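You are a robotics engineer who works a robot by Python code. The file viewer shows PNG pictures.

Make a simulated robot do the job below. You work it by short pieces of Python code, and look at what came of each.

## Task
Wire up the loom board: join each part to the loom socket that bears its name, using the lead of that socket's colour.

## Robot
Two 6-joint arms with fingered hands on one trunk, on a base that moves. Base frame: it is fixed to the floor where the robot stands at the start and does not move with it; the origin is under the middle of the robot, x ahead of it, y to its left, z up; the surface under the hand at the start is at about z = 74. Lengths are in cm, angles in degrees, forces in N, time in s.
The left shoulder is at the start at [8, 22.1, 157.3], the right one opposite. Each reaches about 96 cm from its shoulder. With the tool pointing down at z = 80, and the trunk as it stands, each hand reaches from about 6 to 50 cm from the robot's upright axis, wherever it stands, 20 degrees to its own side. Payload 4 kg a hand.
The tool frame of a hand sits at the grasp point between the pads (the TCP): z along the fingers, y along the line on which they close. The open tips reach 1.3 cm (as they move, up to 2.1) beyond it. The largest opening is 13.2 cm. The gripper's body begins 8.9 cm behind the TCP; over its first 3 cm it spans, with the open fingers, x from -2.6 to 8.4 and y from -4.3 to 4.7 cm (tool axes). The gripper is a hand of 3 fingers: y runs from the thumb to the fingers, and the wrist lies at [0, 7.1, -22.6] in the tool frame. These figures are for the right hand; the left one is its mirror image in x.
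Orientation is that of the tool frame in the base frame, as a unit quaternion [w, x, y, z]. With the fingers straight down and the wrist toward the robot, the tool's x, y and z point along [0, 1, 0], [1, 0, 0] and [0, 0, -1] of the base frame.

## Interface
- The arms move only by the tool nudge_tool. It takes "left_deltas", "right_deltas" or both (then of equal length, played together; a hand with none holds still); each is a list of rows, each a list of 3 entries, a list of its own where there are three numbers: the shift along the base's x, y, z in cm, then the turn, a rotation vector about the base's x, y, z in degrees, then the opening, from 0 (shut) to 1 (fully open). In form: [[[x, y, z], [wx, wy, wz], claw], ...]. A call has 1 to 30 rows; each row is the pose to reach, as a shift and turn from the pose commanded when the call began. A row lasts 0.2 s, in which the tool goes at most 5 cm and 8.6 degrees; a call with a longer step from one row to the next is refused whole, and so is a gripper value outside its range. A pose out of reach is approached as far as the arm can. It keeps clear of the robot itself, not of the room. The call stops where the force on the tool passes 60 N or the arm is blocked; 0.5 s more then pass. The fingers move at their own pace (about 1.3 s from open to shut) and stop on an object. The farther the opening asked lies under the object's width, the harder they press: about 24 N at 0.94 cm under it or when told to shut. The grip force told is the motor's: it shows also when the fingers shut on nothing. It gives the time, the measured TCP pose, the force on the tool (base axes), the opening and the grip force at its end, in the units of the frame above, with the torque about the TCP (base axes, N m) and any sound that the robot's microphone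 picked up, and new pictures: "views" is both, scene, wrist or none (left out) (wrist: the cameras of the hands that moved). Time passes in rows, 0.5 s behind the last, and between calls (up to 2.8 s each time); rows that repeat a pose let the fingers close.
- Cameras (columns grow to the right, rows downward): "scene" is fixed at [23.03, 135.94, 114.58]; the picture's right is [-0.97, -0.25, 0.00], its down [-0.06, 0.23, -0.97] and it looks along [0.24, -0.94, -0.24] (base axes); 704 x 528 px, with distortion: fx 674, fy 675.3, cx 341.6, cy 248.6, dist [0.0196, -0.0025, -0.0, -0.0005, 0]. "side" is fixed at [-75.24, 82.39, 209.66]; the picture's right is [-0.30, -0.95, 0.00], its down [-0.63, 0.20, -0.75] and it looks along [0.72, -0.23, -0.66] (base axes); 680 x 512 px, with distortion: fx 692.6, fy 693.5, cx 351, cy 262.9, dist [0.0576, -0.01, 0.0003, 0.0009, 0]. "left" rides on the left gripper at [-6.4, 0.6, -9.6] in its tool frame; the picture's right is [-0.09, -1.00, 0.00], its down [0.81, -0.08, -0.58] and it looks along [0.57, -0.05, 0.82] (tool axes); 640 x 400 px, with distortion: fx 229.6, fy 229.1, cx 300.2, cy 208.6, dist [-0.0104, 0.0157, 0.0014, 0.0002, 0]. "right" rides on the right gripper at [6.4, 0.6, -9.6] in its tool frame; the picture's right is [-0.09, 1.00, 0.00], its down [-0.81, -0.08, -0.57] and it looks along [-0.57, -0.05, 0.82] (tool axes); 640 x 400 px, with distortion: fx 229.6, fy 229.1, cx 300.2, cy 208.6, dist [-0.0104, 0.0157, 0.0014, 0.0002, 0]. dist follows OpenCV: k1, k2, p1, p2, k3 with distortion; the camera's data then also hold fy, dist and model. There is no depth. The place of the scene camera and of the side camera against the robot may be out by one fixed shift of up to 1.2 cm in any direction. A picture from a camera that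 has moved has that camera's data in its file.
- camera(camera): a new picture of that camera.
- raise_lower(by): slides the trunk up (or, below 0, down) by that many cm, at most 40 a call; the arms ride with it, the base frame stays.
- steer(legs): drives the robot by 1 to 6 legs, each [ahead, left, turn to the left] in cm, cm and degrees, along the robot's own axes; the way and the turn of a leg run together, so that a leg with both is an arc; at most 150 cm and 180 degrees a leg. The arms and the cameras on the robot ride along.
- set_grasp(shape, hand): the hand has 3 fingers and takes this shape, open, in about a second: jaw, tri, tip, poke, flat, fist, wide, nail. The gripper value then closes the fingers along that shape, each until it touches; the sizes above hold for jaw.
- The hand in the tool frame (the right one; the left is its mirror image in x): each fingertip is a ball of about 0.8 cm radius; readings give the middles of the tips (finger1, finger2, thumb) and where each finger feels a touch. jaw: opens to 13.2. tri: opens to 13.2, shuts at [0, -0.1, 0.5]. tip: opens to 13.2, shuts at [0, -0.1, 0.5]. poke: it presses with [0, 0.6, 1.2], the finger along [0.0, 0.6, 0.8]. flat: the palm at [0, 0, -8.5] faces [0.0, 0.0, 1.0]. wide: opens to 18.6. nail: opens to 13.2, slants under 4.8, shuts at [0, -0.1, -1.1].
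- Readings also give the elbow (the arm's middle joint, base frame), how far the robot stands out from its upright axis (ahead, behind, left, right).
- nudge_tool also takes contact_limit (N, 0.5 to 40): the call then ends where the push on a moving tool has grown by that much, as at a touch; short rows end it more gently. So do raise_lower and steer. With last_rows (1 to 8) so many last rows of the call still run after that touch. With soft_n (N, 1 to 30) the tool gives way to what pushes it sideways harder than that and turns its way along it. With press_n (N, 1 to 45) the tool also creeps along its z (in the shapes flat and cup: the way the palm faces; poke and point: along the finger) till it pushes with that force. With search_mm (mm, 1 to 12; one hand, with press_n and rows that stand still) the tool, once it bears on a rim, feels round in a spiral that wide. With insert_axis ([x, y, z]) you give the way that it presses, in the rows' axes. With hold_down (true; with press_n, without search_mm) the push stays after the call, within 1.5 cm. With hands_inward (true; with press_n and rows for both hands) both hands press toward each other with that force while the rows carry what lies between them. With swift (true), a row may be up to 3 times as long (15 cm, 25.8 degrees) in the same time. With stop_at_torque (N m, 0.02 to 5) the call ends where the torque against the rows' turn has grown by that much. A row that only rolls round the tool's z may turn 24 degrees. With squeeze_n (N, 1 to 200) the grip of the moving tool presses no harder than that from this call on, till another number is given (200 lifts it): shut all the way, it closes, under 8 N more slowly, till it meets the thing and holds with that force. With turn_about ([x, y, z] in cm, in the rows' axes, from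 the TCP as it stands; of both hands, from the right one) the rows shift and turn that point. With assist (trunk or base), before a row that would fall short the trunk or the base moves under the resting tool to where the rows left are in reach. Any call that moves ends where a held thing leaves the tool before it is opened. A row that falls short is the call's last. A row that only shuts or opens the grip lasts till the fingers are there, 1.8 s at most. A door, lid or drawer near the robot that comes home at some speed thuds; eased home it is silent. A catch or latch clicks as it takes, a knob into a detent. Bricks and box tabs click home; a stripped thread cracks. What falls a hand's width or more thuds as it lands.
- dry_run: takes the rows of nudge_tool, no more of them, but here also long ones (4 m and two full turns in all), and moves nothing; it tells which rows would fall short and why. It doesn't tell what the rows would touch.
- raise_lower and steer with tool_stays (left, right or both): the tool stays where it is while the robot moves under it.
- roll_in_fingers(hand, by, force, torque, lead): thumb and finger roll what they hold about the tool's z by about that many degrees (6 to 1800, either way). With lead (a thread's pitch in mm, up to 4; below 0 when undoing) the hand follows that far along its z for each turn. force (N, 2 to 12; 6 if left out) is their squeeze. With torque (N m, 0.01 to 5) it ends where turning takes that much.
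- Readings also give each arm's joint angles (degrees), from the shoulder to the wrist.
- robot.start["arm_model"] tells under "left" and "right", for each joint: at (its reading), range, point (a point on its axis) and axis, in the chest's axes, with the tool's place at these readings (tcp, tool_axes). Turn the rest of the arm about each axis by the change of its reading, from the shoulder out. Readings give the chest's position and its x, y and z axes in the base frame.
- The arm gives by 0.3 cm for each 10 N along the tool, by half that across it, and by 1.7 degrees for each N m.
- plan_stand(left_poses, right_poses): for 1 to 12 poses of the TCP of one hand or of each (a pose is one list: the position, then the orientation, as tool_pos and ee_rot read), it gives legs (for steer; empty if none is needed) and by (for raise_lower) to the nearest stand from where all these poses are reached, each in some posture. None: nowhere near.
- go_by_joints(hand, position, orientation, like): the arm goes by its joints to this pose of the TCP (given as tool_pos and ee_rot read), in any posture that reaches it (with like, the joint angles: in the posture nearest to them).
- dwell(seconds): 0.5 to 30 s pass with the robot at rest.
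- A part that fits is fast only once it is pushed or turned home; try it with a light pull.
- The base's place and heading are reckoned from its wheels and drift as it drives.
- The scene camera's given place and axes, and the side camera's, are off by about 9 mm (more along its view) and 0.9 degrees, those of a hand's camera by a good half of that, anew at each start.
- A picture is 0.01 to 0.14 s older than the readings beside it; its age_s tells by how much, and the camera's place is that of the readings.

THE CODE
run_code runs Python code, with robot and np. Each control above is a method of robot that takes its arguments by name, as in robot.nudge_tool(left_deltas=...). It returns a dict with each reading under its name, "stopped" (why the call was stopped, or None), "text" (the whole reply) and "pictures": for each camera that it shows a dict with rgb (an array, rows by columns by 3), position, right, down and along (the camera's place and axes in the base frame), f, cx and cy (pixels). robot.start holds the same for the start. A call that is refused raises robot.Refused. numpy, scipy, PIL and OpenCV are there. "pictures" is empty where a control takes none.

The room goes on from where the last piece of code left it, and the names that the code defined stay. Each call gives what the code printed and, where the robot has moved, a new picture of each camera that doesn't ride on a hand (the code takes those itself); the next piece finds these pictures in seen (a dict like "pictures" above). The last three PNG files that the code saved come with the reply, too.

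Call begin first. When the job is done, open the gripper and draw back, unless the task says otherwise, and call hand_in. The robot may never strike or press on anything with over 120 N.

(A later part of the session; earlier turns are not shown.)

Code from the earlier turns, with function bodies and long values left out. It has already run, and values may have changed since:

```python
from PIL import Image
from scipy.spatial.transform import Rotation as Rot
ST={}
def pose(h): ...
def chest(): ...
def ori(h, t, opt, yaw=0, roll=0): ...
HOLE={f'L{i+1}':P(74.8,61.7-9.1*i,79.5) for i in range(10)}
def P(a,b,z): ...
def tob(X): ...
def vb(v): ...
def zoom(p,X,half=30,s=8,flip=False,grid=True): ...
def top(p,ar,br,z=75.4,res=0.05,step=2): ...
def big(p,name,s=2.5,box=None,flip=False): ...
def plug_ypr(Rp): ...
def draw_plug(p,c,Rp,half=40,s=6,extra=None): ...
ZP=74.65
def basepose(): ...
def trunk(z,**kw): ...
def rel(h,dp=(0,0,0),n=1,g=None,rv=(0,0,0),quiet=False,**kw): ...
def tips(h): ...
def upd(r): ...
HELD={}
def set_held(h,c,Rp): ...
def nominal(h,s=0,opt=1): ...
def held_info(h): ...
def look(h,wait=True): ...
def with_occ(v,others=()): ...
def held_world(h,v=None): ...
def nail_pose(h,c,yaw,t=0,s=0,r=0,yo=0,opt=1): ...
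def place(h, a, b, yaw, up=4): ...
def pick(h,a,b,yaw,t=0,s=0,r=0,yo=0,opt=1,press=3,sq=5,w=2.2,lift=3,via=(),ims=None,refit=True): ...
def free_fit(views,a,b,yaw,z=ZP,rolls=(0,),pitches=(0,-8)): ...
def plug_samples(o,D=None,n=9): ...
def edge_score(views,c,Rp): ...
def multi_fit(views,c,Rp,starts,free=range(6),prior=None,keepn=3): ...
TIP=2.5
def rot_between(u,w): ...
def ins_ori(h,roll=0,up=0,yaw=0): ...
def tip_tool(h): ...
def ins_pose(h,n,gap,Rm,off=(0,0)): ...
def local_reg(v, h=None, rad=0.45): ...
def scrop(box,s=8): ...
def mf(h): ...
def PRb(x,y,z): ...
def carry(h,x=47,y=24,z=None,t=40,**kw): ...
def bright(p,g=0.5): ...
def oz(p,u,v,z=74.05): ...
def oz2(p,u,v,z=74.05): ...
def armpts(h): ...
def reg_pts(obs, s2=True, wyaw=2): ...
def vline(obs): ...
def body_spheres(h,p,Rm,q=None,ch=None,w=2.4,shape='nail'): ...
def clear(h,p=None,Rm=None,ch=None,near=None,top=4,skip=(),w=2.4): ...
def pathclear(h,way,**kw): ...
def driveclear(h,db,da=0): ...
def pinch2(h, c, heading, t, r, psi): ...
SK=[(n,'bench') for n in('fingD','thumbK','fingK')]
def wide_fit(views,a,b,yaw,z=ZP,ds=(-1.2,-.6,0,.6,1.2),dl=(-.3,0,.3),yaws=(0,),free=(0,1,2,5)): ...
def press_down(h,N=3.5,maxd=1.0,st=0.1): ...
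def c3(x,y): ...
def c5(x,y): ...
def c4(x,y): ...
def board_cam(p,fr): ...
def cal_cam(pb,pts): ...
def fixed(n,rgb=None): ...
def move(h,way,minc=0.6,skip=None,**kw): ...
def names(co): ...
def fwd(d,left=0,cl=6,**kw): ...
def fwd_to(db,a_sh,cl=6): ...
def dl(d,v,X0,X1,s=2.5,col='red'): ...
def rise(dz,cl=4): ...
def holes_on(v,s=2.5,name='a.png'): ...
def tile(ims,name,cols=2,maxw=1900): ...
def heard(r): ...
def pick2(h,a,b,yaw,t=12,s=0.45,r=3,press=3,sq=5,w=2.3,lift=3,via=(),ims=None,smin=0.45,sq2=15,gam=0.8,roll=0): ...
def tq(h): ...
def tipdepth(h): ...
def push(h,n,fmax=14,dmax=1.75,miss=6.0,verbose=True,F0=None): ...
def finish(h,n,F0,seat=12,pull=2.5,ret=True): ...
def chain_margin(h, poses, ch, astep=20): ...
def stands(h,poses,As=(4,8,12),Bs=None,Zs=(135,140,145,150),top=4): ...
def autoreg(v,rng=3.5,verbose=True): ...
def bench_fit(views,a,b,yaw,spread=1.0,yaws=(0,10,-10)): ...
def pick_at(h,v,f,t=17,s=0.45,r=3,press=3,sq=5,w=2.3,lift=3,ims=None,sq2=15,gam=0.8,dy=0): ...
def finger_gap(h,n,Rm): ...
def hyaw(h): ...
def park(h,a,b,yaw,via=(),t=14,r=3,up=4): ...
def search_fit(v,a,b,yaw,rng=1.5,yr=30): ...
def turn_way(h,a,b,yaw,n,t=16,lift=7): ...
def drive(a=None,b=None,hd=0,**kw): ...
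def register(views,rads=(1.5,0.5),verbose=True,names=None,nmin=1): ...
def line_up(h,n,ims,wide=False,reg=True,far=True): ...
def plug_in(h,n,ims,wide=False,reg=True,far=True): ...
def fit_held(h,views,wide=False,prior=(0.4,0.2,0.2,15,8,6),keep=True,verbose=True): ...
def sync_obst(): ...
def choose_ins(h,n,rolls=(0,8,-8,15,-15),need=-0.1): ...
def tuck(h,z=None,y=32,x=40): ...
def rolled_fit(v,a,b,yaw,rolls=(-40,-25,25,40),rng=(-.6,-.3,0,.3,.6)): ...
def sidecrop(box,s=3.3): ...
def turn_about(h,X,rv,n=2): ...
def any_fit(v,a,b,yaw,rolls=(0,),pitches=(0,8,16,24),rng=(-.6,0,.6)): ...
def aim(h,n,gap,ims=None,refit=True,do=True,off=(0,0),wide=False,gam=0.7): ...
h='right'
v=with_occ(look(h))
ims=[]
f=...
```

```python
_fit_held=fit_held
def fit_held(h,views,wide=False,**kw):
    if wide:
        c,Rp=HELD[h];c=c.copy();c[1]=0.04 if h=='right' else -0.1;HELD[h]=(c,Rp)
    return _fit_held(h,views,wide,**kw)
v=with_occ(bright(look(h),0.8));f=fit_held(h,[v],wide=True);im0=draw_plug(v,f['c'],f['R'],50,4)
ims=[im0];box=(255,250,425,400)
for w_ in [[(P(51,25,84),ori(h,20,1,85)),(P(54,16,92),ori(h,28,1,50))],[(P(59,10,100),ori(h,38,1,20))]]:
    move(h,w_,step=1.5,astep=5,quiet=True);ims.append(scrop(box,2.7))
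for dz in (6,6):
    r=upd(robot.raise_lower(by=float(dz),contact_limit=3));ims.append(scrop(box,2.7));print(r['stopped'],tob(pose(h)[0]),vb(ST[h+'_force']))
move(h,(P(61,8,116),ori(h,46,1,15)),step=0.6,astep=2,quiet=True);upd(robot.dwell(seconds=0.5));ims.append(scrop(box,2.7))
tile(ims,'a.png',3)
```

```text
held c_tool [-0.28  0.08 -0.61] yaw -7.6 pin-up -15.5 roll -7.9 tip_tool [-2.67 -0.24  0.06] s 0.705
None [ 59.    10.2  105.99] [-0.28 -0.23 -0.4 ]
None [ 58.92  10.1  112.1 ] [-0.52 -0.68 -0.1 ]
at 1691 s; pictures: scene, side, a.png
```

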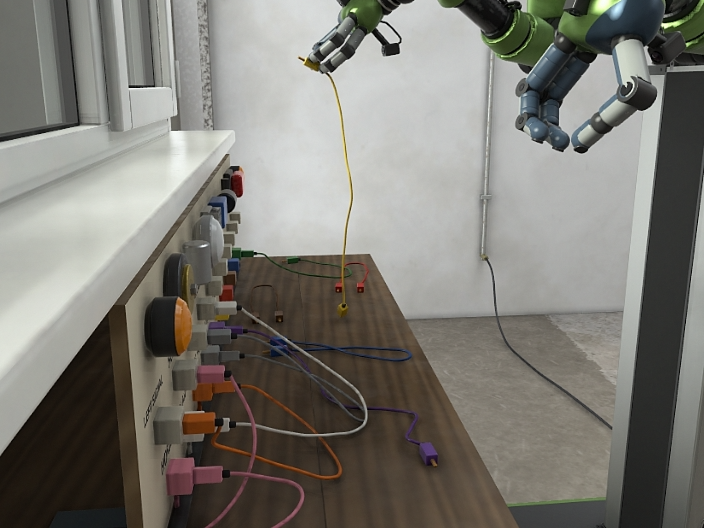

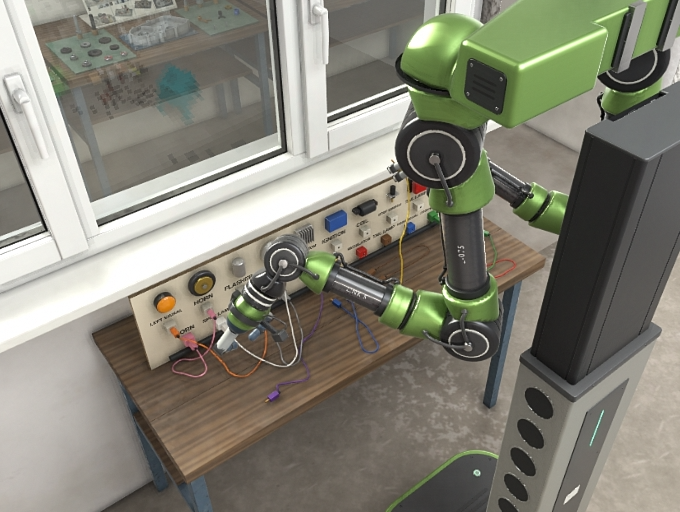

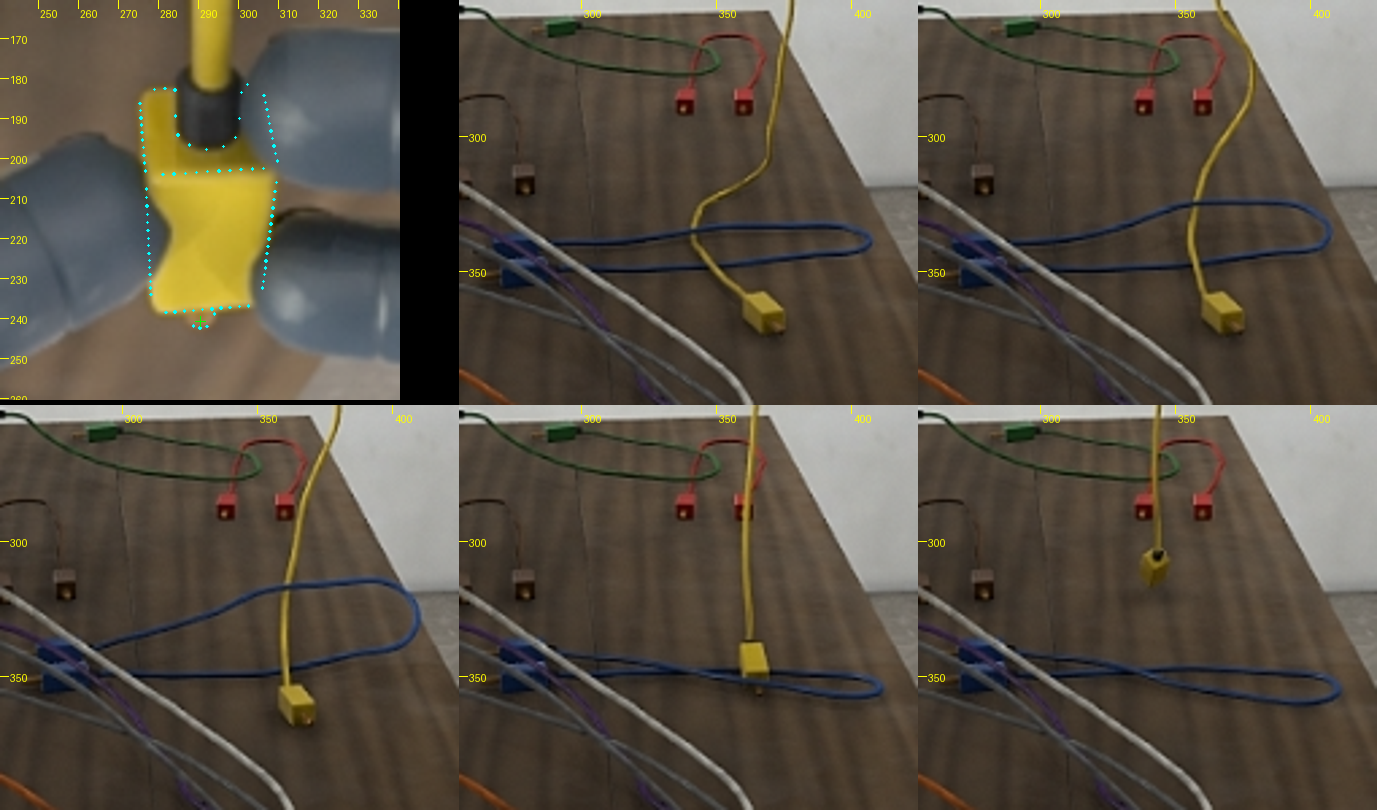

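```python
ims=[];box=(255,250,425,400)
move(h,[(P(60,6,120),ori(h,50,1,10)),(P(56.5,-1,119.5),ori(h,50,1,10))],step=0.8,astep=3,quiet=True);upd(robot.dwell(seconds=1.5));ims.append(scrop(box,2.7))
move(h,[(P(56.5,-1,116.3),None),(P(56.7,1,114.3),None),(P(57,6,111.5),ori(h,47,1,0))],step=0.7,astep=3,quiet=True);ims.append(scrop(box,2.7))
move(h,[(P(60,19,105),ori(h,38,1,-10))],step=1.0,astep=4,quiet=True);ims.append(scrop(box,2.7))
r=upd(robot.raise_lower(by=-12.0));print(tob(pose(h)[0]))
move(h,[(P(63,17,87),ori(h,24,1,0)),(P(65,16.4,82),ins_ori(h,0,0))],step=1.2,astep=4,quiet=True);ims.append(scrop(box,2.7))
v=with_occ(bright(look(h),0.7));f=fit_held(h,[v],wide=True)
tile(ims,'a.png',4);big(v,'b.png',1.5)
```

```text
[59.91 18.97 93.12]
  held c_tool [ 0.17  0.07 -0.63] yaw -14.1 pin-up -10.2 roll -27.4 tip_tool [-2.22 -0.53 -0.19] s 0.521
at 1711 s; pictures: scene, side, a.png, b.png
```

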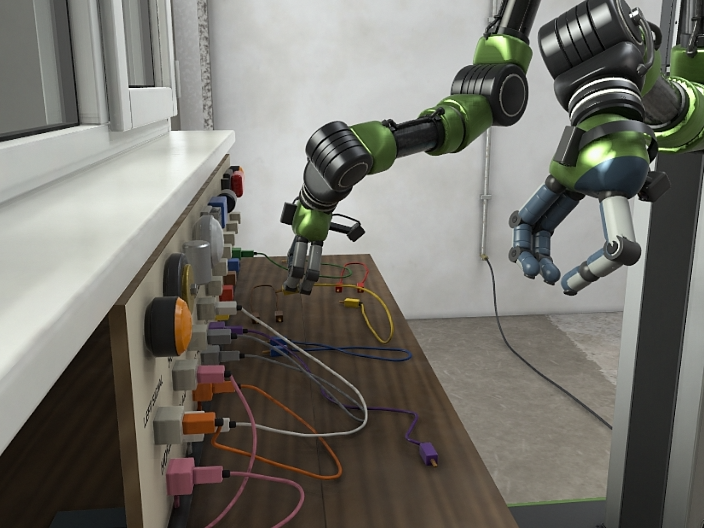

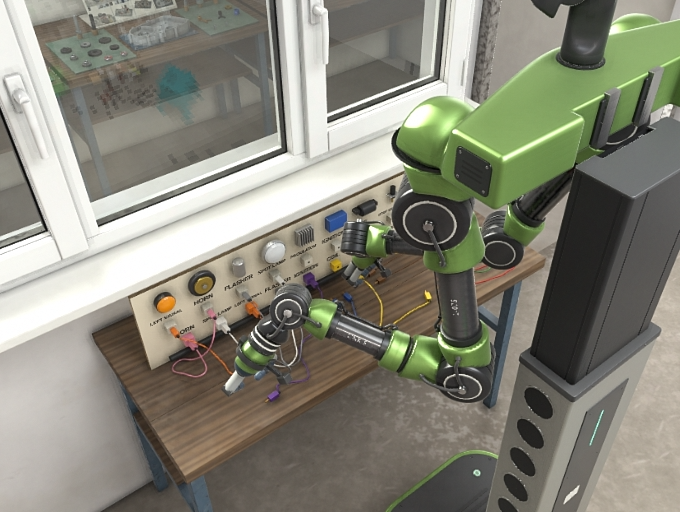

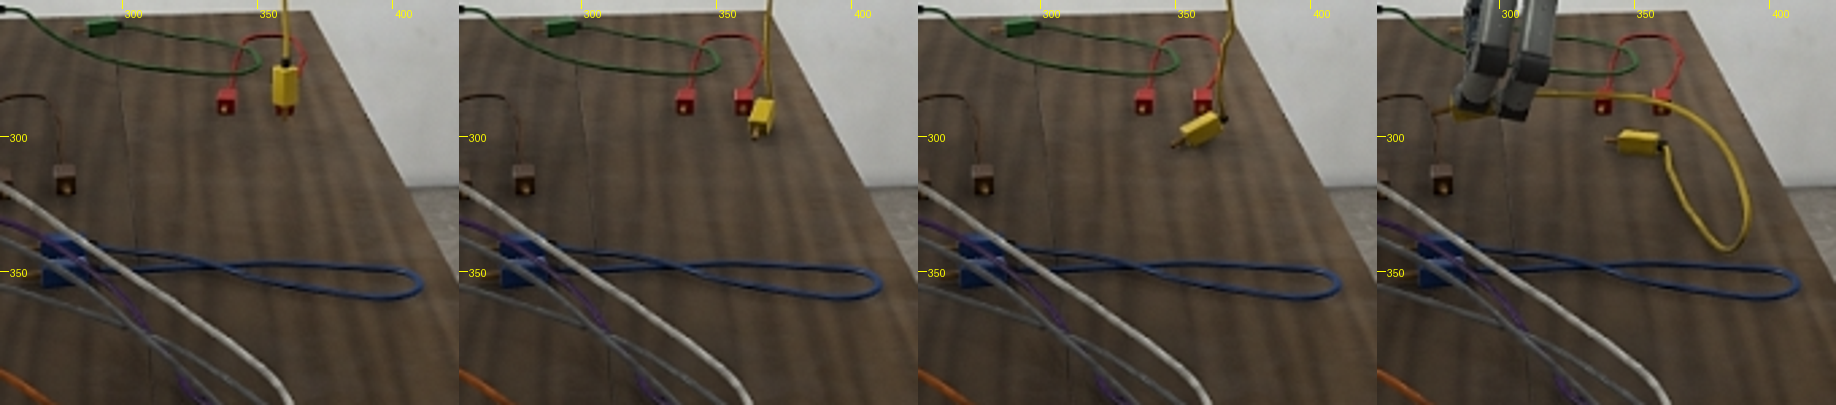

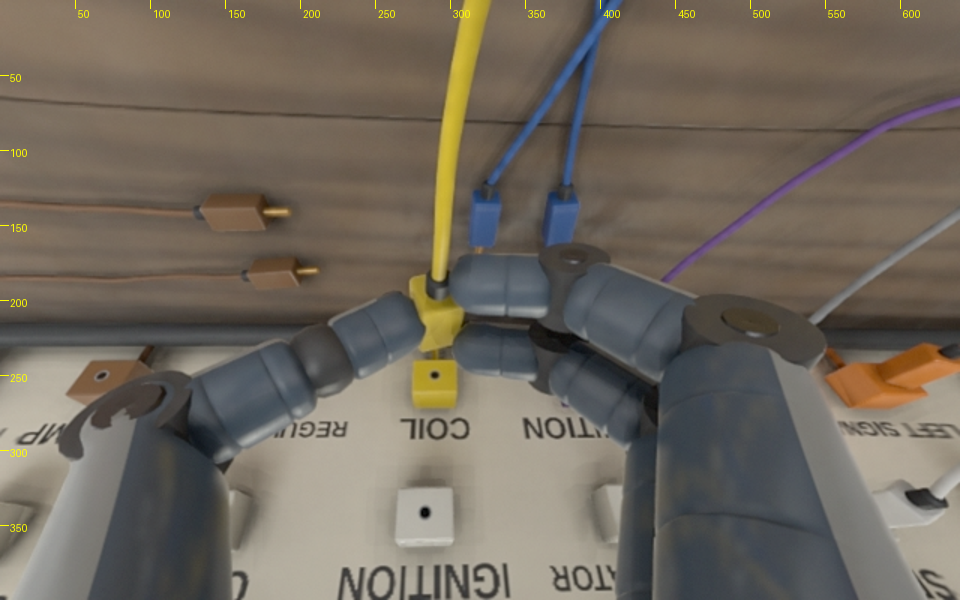

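```python
h='right'
v=with_occ(bright(look(h),0.7))
c,Rp=held_world(h,v)
print(plug_ypr(Rp))
tile([zoom(v,c,55,6),draw_plug(v,c,Rp,55,6)],'a.png',2)
```

```text
[ -6.98   5.18 -23.55]
at 1711 s; pictures: scene, side, a.png
```

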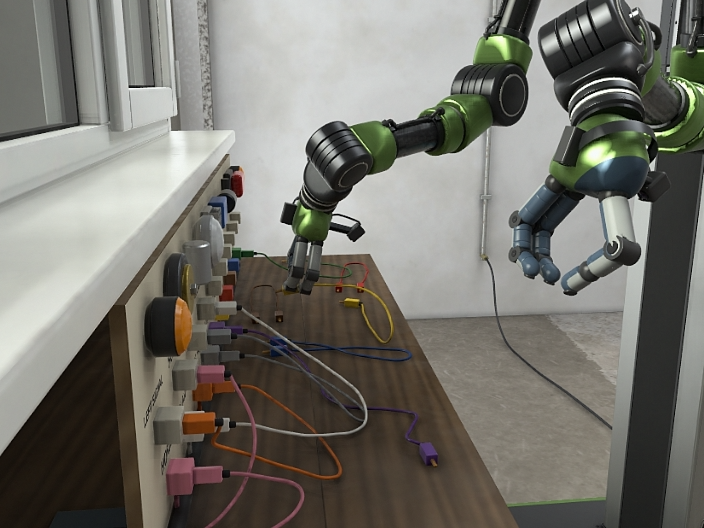

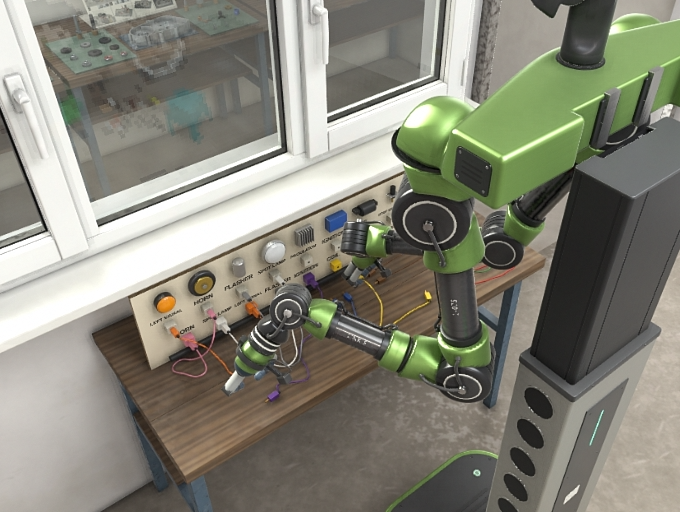

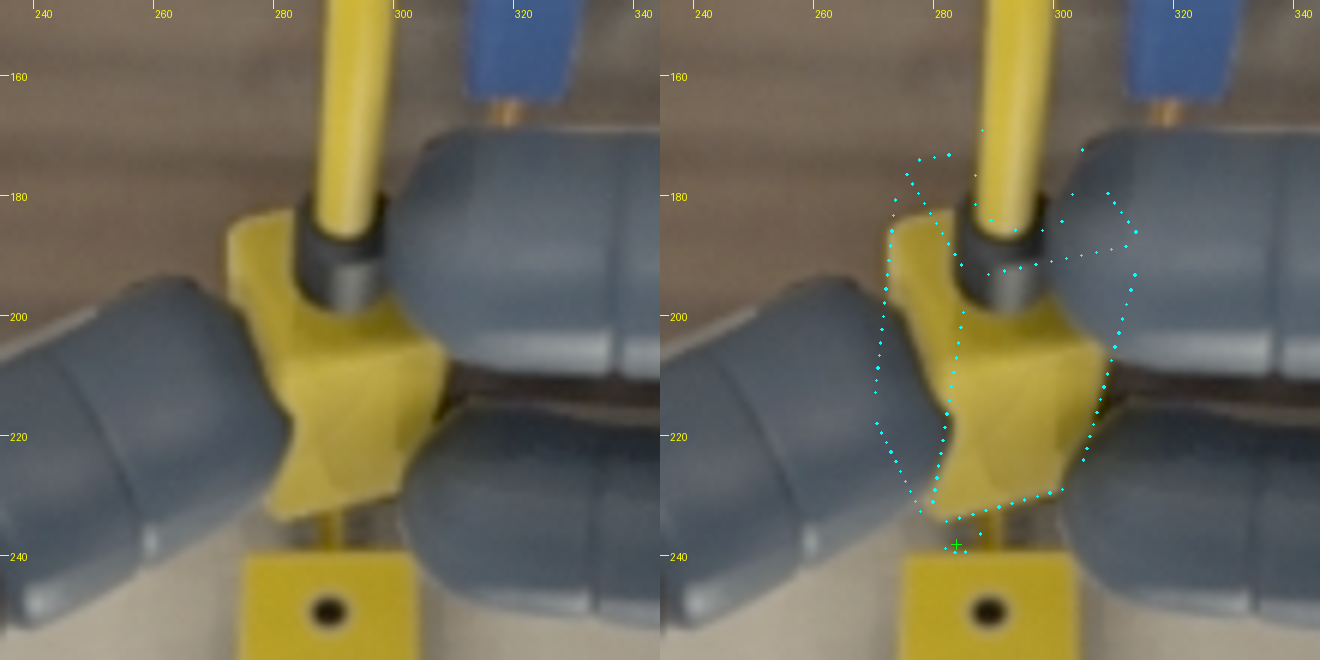

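```python
old=HELD[h]
out=[]
for x in (-0.45,-0.2,0.0):
  for pit in (-28,-20,-12):
    for ro in (-25,-15):
      for yw in (-10,-3):
        # tool-frame pose from yaw/pitch/roll
        Rt=np.diag([-1,1,-1.])@Rot.from_euler('ZYX',[yw,-pit,ro],degrees=True).as_matrix()
        HELD[h]=(np.array([x,0.04,-0.6]),Rt)
        if not out: print(held_info(h))
        c,Rp=held_world(h,v)
        f=multi_fit([v],c,Rp,[(0,0,0,0,0,0)],prior=(0.4,0.2,0.2,15,8,6),keepn=1)[0]
        HELD[h]=(v['tR'].T@(f['c']-v['tp']),v['tR'].T@f['R'])
        out.append((f['s'],held_info(h),HELD[h],f))
out.sort(key=lambda o:-o[0])
for o in out[:8]: print(o[0],o[1])
HELD[h]=old
tile([draw_plug(v,o[3]['c'],o[3]['R'],45,5) for o in out[:6]],'a.png',3)
```

```text
c_tool [-0.45  0.04 -0.6 ] yaw -10.0 pin-up -28.0 roll -25.0 tip_tool [-2.62 -0.34  0.57]
0.562 c_tool [-0.19  0.01 -0.5 ] yaw -9.5 pin-up -25.0 roll -19.3 tip_tool [-2.43 -0.36  0.56]
0.554 c_tool [-0.19  0.01 -0.5 ] yaw -9.5 pin-up -25.0 roll -19.3 tip_tool [-2.42 -0.36  0.56]
0.552 c_tool [-0.2   0.01 -0.49] yaw -9.6 pin-up -24.7 roll -19.4 tip_tool [-2.44 -0.37  0.56]
0.546 c_tool [-0.19  0.01 -0.49] yaw -9.5 pin-up -24.9 roll -19.2 tip_tool [-2.43 -0.36  0.56]
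0.544 c_tool [-0.2   0.01 -0.49] yaw -9.5 pin-up -24.9 roll -19.3 tip_tool [-2.43 -0.36  0.56]
0.54 c_tool [-0.2   0.01 -0.48] yaw -9.4 pin-up -25.0 roll -19.1 tip_tool [-2.44 -0.36  0.57]
0.539 c_tool [-0.19  0.01 -0.5 ] yaw -9.7 pin-up -25.0 roll -19.6 tip_tool [-2.42 -0.37  0.55]
0.537 c_tool [-0.2   0.01 -0.49] yaw -9.5 pin-up -24.9 roll -19.3 tip_tool [-2.43 -0.36  0.56]
at 1711 s; pictures: a.png
```

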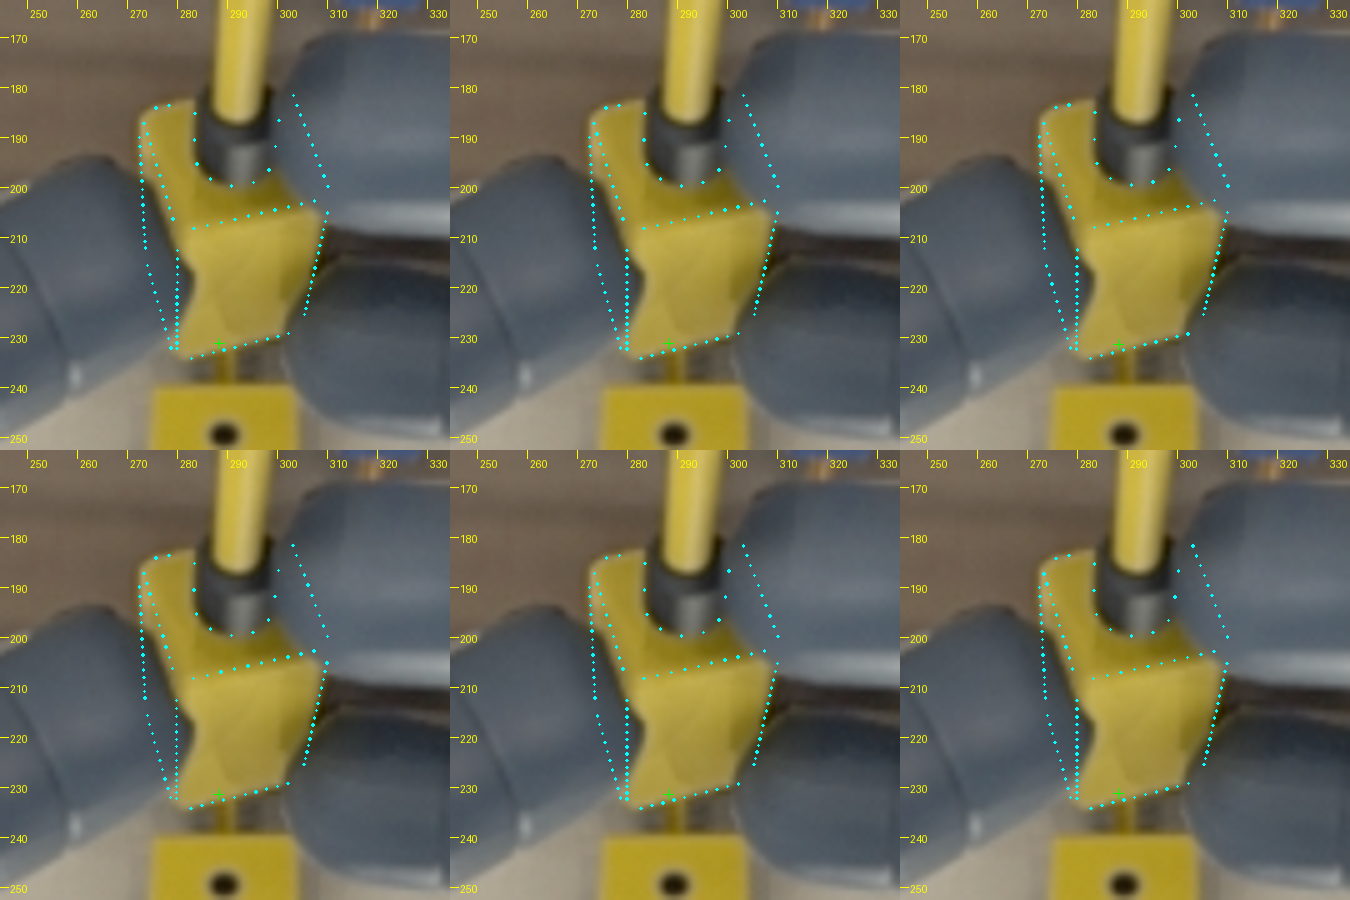

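```python
HELD[h]=out[0][2]
ims=[]
try:
    res,F0=plug_in(h,'L6',ims)
finally:
    tile(ims,'a.png',3)
```

```text
register: ['L6', 'L8', 'U6'] med px 0.07 inl 3 dyaw 0.04 shift [-0.09 -0.01 -0.08] ORGz -0.03
  held c_tool [-0.22  0.01 -0.46] yaw -9.5 pin-up -24.7 roll -19.6 tip_tool [-2.46 -0.37  0.58] s 0.557
  ins: clear 1.7 up 0.0 roll 0 margin 19 finger 0.06
  held c_tool [-0.16  0.02 -0.54] yaw -10.5 pin-up -24.3 roll -19.8 tip_tool [-2.4  -0.4   0.48] s 0.581
  holes ['L6'] shift [ 0.01 -0.11  0.05] res 0.1
  hole-tip [ 3.13 -0.07 -0.  ] plug ypr [ -0.64   0.33 -15.1 ]
  ins: clear 1.5 up 0.0 roll 0 margin 19 finger -0.02
  held c_tool [-0.17  0.01 -0.53] yaw -10.3 pin-up -24.2 roll -20.1 tip_tool [-2.41 -0.39  0.5 ] s 0.59
  holes ['L6'] shift [ 0.01 -0.11  0.05] res 0.1
  hole-tip [ 3.12 -0.08  0.01] plug ypr [ -0.5    0.37 -15.48]
  held c_tool [-0.17  0.01 -0.52] yaw -10.4 pin-up -23.8 roll -20.7 tip_tool [-2.42 -0.4   0.49] s 0.544
  holes ['L6'] shift [ 0.03 -0.12  0.08] res 0.1
  hole-tip [ 1.9   0.02 -0.06] plug ypr [ -0.51   0.8  -16.07]
   d 1.00 F [-8.1  2.2  1.7] T [-0.07 -0.06  0.08] heard: snap
  L6 home
  seat d 1.18 F [-13.    1.5   3.8]; pull d 1.08 F [ 2.7 -0.1  2.5]
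at 1746 s; pictures: scene, side, a.png
```

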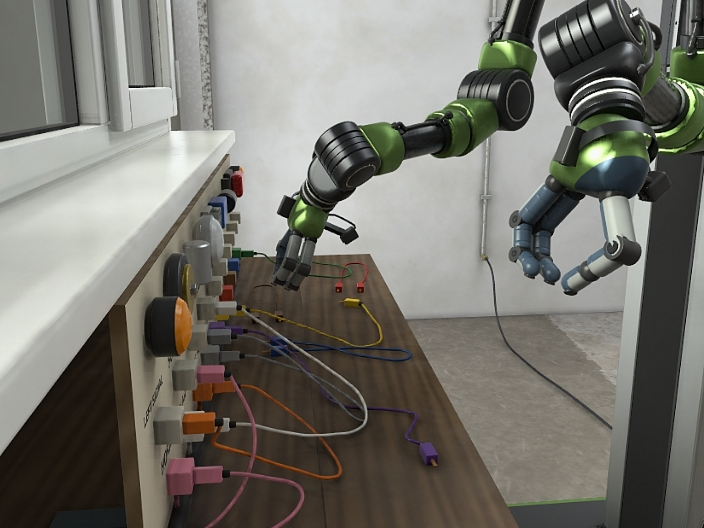

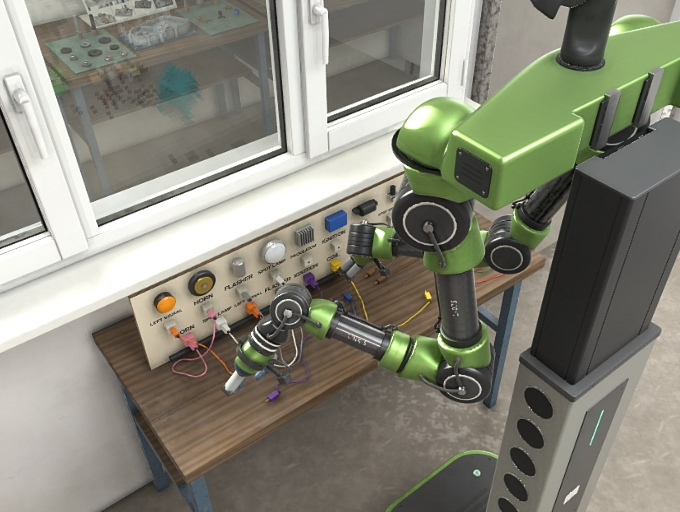

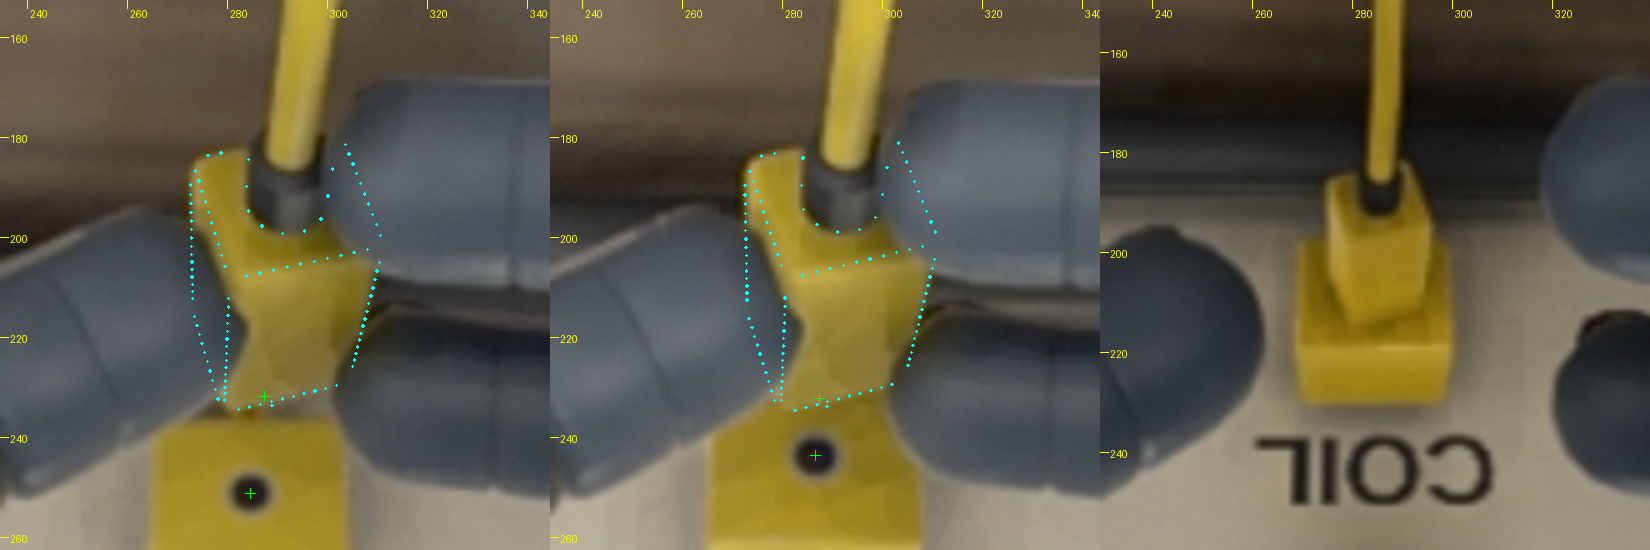

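```python
move(h,[(P(62,19,90),ori(h,18,1,0,0))],step=3,quiet=True)
v=with_occ(bright(look(h),0.7))
tile([top(v,(44,78),(-12,36),74.6,25,2)],'a.png',1)
```

```text
at 1748 s; pictures: scene, side
```

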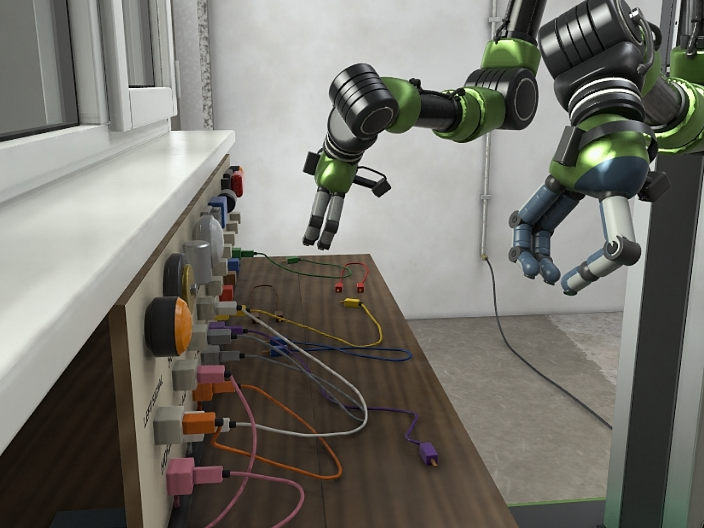

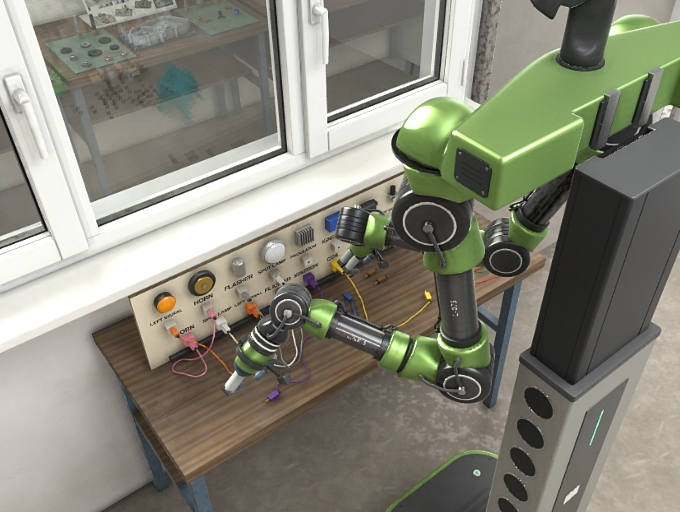

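```python
tile([top(v,(44,78),(-12,36),74.6,0.04,2)],'a.png',1)
Image.fromarray(v['rgb']).resize((1280,800)).save('b.png')
```

```text
at 1748 s; pictures: a.png, b.png
```

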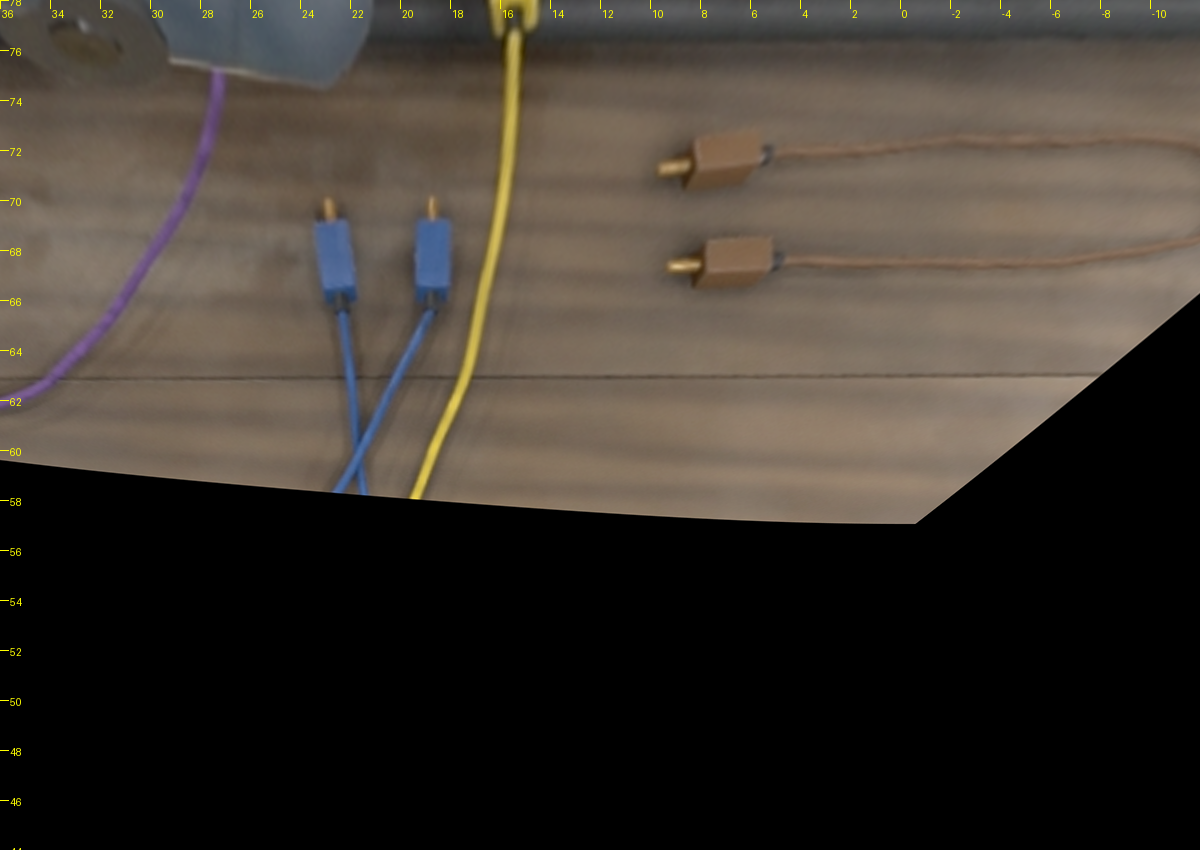

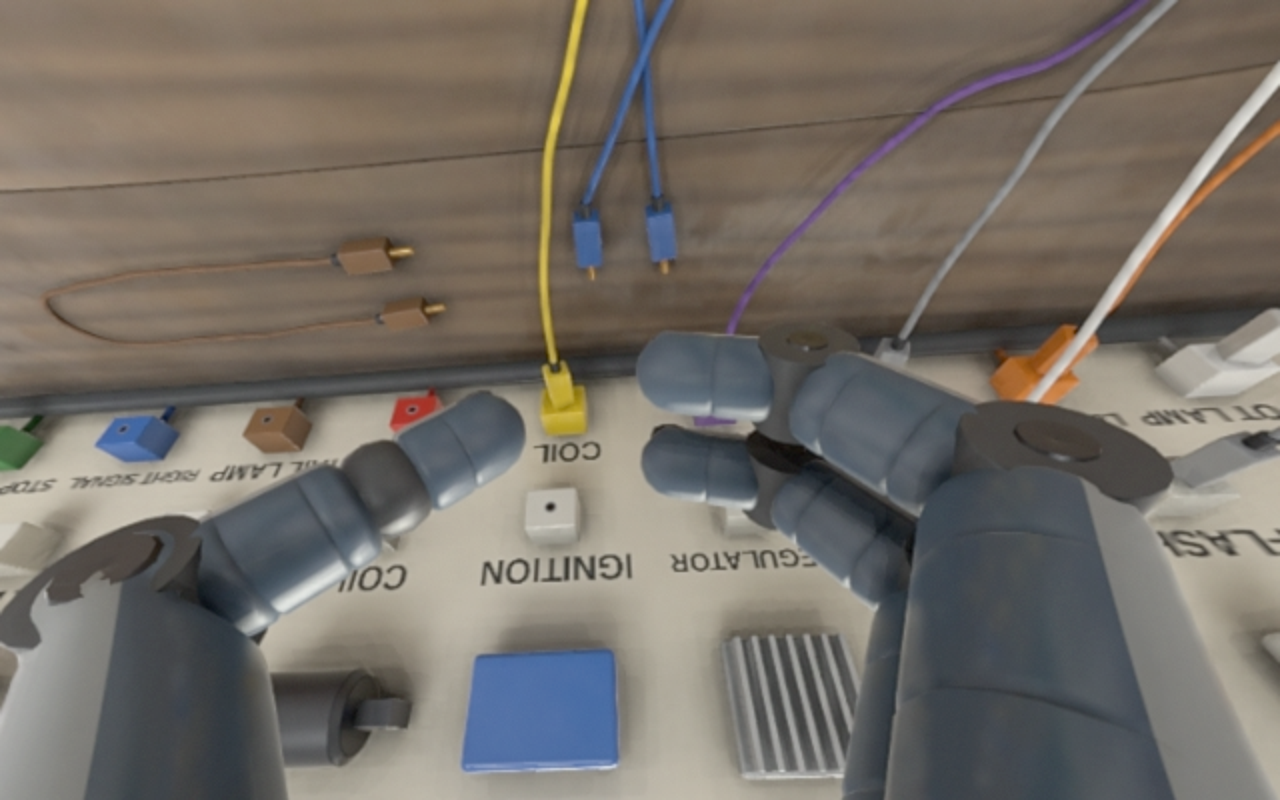

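```python
print(basepose(),trunk if not callable(trunk) else chest()[0])
print(stands(h,turn_way(h,67.5,22.6,4,'L9'),As=(10,),Bs=(9,16.6,24,31),Zs=(146,)))
f=bench_fit([v],67.6,22.6,4);print(tob(f['c']),f['yaw'],f['s'])
gp,gR=nail_pose(h,P(67.6,22.6,ZP),4,16,0.5,0);print(clear(h,gp,gR,skip=SK,top=6))
```

```text
(np.float64(9.956292079984168), np.float64(16.673046696970474), np.float64(0.9320900571729247)) [  3.89  21.05 145.83]
[(30.3, 10, 31.0, 146), (10.6, 10, 24.0, 146)]
[67.48 22.56 74.65] 7.01447580275811 0.814
[(('fingD', 'plugL5'), 3.6), (('fingK', 'plugL5'), 3.8), (('prox', 'plugL5'), 4.4), (('prox', 'bench'), 5.1), (('cam', 'bench'), 6.1), (('palm', 'plugL5'), 6.3)]
at 1748 s; pictures: none, as the robot has not moved
```

```python
drive(10,31,0,tool_stays='right')
print(basepose(),tob(pose(h)[0]))
move(h,[(P(63,17,86),ori(h,18,1,0,0))],step=3,quiet=True)
v=with_occ(look(h));register([v],(1.0,0.4))
ims=[]
try: f=pick2(h,67.5,22.56,7,t=16,s=0.5,r=0,ims=ims,smin=0.55)
finally: tile(ims,'a.png',3)
```

```text
base [ 9.5 30.1  1.1] None
(np.float64(9.52614417213259), np.float64(30.42025681913721), np.float64(1.132090057172924)) [62.13 18.69 89.97]
register: ['L8', 'U6'] med px 0.09 inl 2 dyaw -0.02 shift [ 0.   -0.13  0.05] ORGz 0.02
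  bench fit [67.29 22.54 74.65] 6.6 s 0.778
  z plan 74.15 74.08 74.11 74.04 w 0.92
  expect c_tool [-0.4  -0.03 -0.48] yaw 0.1 pin-up -16.0 roll 0.1 tip_tool [-2.81 -0.02  0.21]
   tips [[1.23, 1.25, -1.17], [-1.2, 1.21, -1.01], [-0.03, -1.17, -1.25]] touch [[0.82, 0.68, -0.73], [-1.11, 0.6, -1.1], [0.07, -0.6, -1.11]] w 0.87 gf 10.2
  held c_tool [-0.4   0.01 -0.69] yaw -5.4 pin-up -9.7 roll -10.0 tip_tool [-2.85 -0.22 -0.27] s 0.695
at 1764 s; pictures: scene, side, a.png
```

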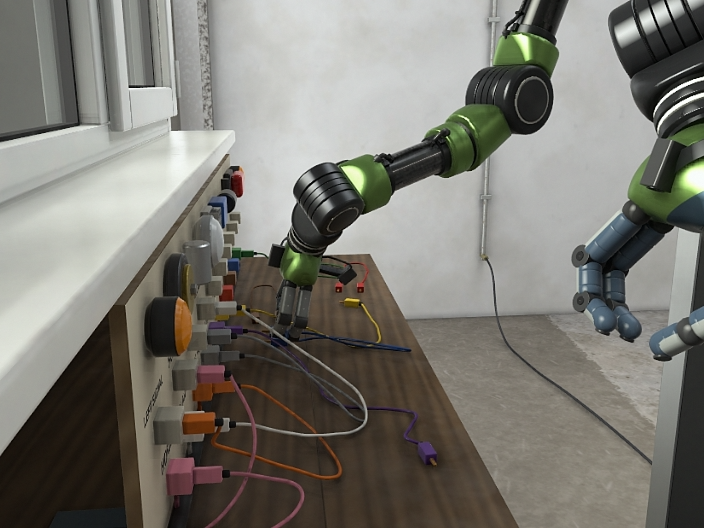

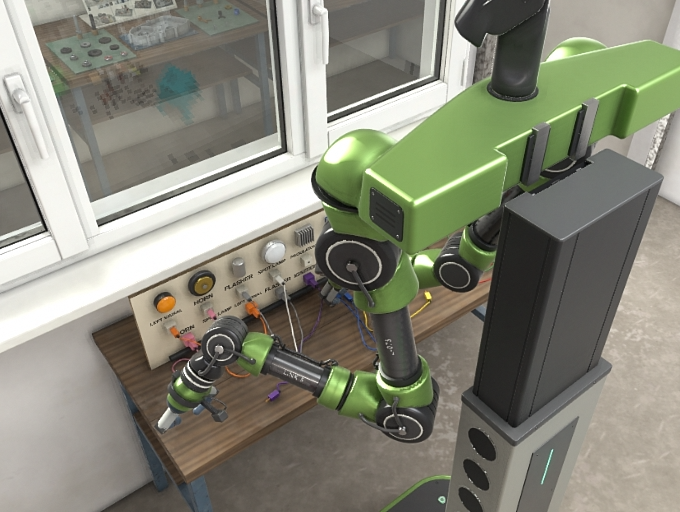

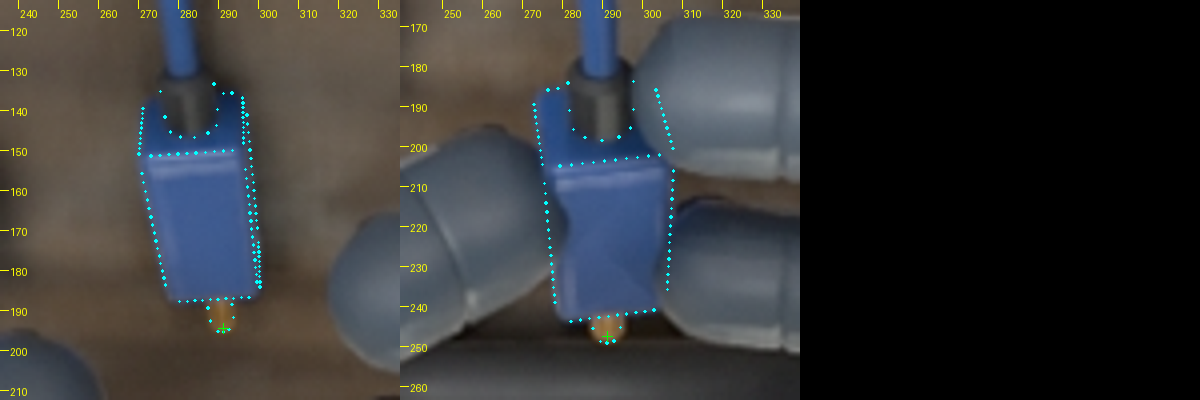

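```python
Rm=choose_ins(h,'L9')
for up in (0,1.5,3):
    R_=ins_ori(h,0,up);p,_=ins_pose(h,'L9',-1.2,R_);print(up,clear(h,p,R_,skip=SK,top=6))
```

```text
ins: clear -0.3 up 4.0 roll -15 margin 27 finger -0.12
0 [(('plate', 'parts'), -1.0), (('palm', 'parts'), -0.5), (('neck', 'parts'), -0.4), (('wrist', 'parts'), -0.4), (('fingD', 'socks'), 0.1), (('fingK', 'socks'), 0.4)]
1.5 [(('plate', 'parts'), -1.0), (('palm', 'parts'), -0.2), (('neck', 'parts'), 0.0), (('wrist', 'parts'), 0.1), (('fingD', 'socks'), 0.1), (('fingK', 'socks'), 0.5)]
3 [(('plate', 'parts'), -0.8), (('palm', 'parts'), 0.1), (('fingD', 'socks'), 0.1), (('neck', 'parts'), 0.4), (('wrist', 'parts'), 0.5), (('fingK', 'socks'), 0.6)]
at 1764 s; pictures: none, as the robot has not moved
```

```python
park(h,67.0,22.8,4,t=11,r=0,up=3)
ims=[]
try: f=pick2(h,67.0,22.8,4,t=19,s=0.5,r=0,ims=ims,smin=0.55)
finally: tile(ims,'a.png',3)
```

```text
bench fit [67.13 23.1  74.65] 3.4 s 0.716
  z plan 74.22 74.29 74.26 74.24 w 0.86
  expect c_tool [-0.15  0.   -0.47] yaw 0.1 pin-up -19.3 roll 0.0 tip_tool [-2.51  0.01  0.36]
   tips [[1.25, 1.38, -0.99], [-1.21, 1.25, -1.09], [-0.07, -1.28, -1.34]] touch [[1.02, 0.66, -1.2], [-1.23, 0.72, -0.51], [-0.03, -0.67, -1.07]] w 0.78 gf 10.2
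  held c_tool [-0.03  0.   -0.48] yaw -3.5 pin-up -20.6 roll -14.8 tip_tool [-2.36 -0.14  0.4 ] s 0.646
at 1777 s; pictures: scene, side, a.png
```

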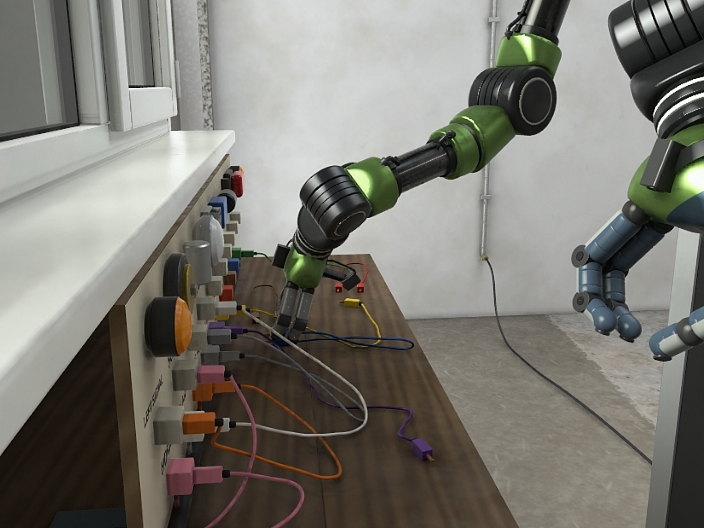

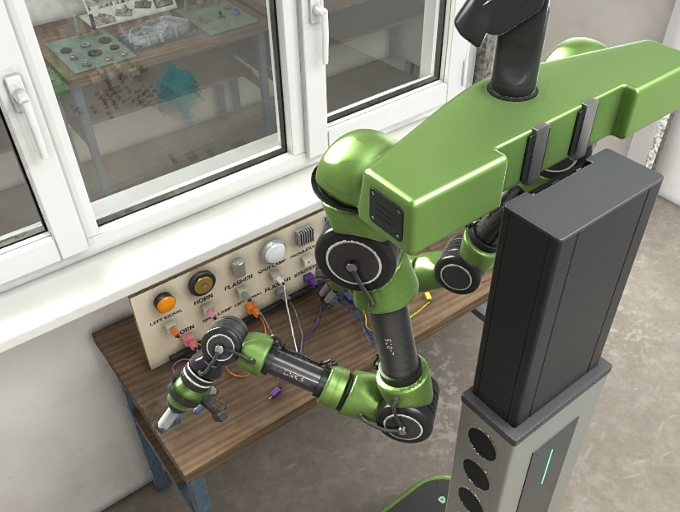

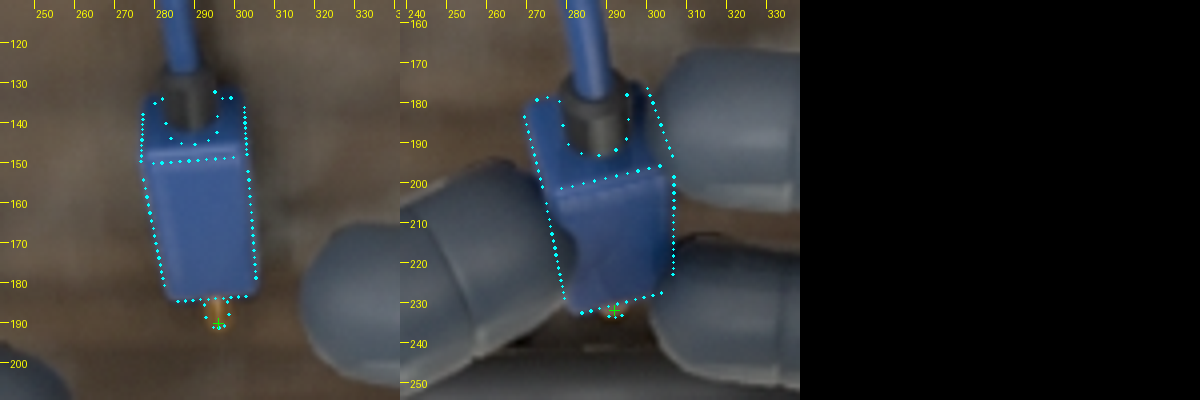

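```python
Rm=choose_ins(h,'L9')
move(h,[(P(64,23,82),ori(h,20,1,0)),(P(60,22,92),ori(h,28,1,0)),(P(58,18,101),ori(h,36,1,0))],step=2,astep=5,quiet=True)
print(mf(h))
robot.camera(camera='scene')['pictures'].keys()
tile([scrop((230,130,470,420),4)],'a.png',1)
```

```text
ins: clear 0.5 up 0.0 roll 0 margin 40 finger -0.32
[-0.46 -0.49 -0.4 ]
at 1781 s; pictures: scene, side, a.png
```

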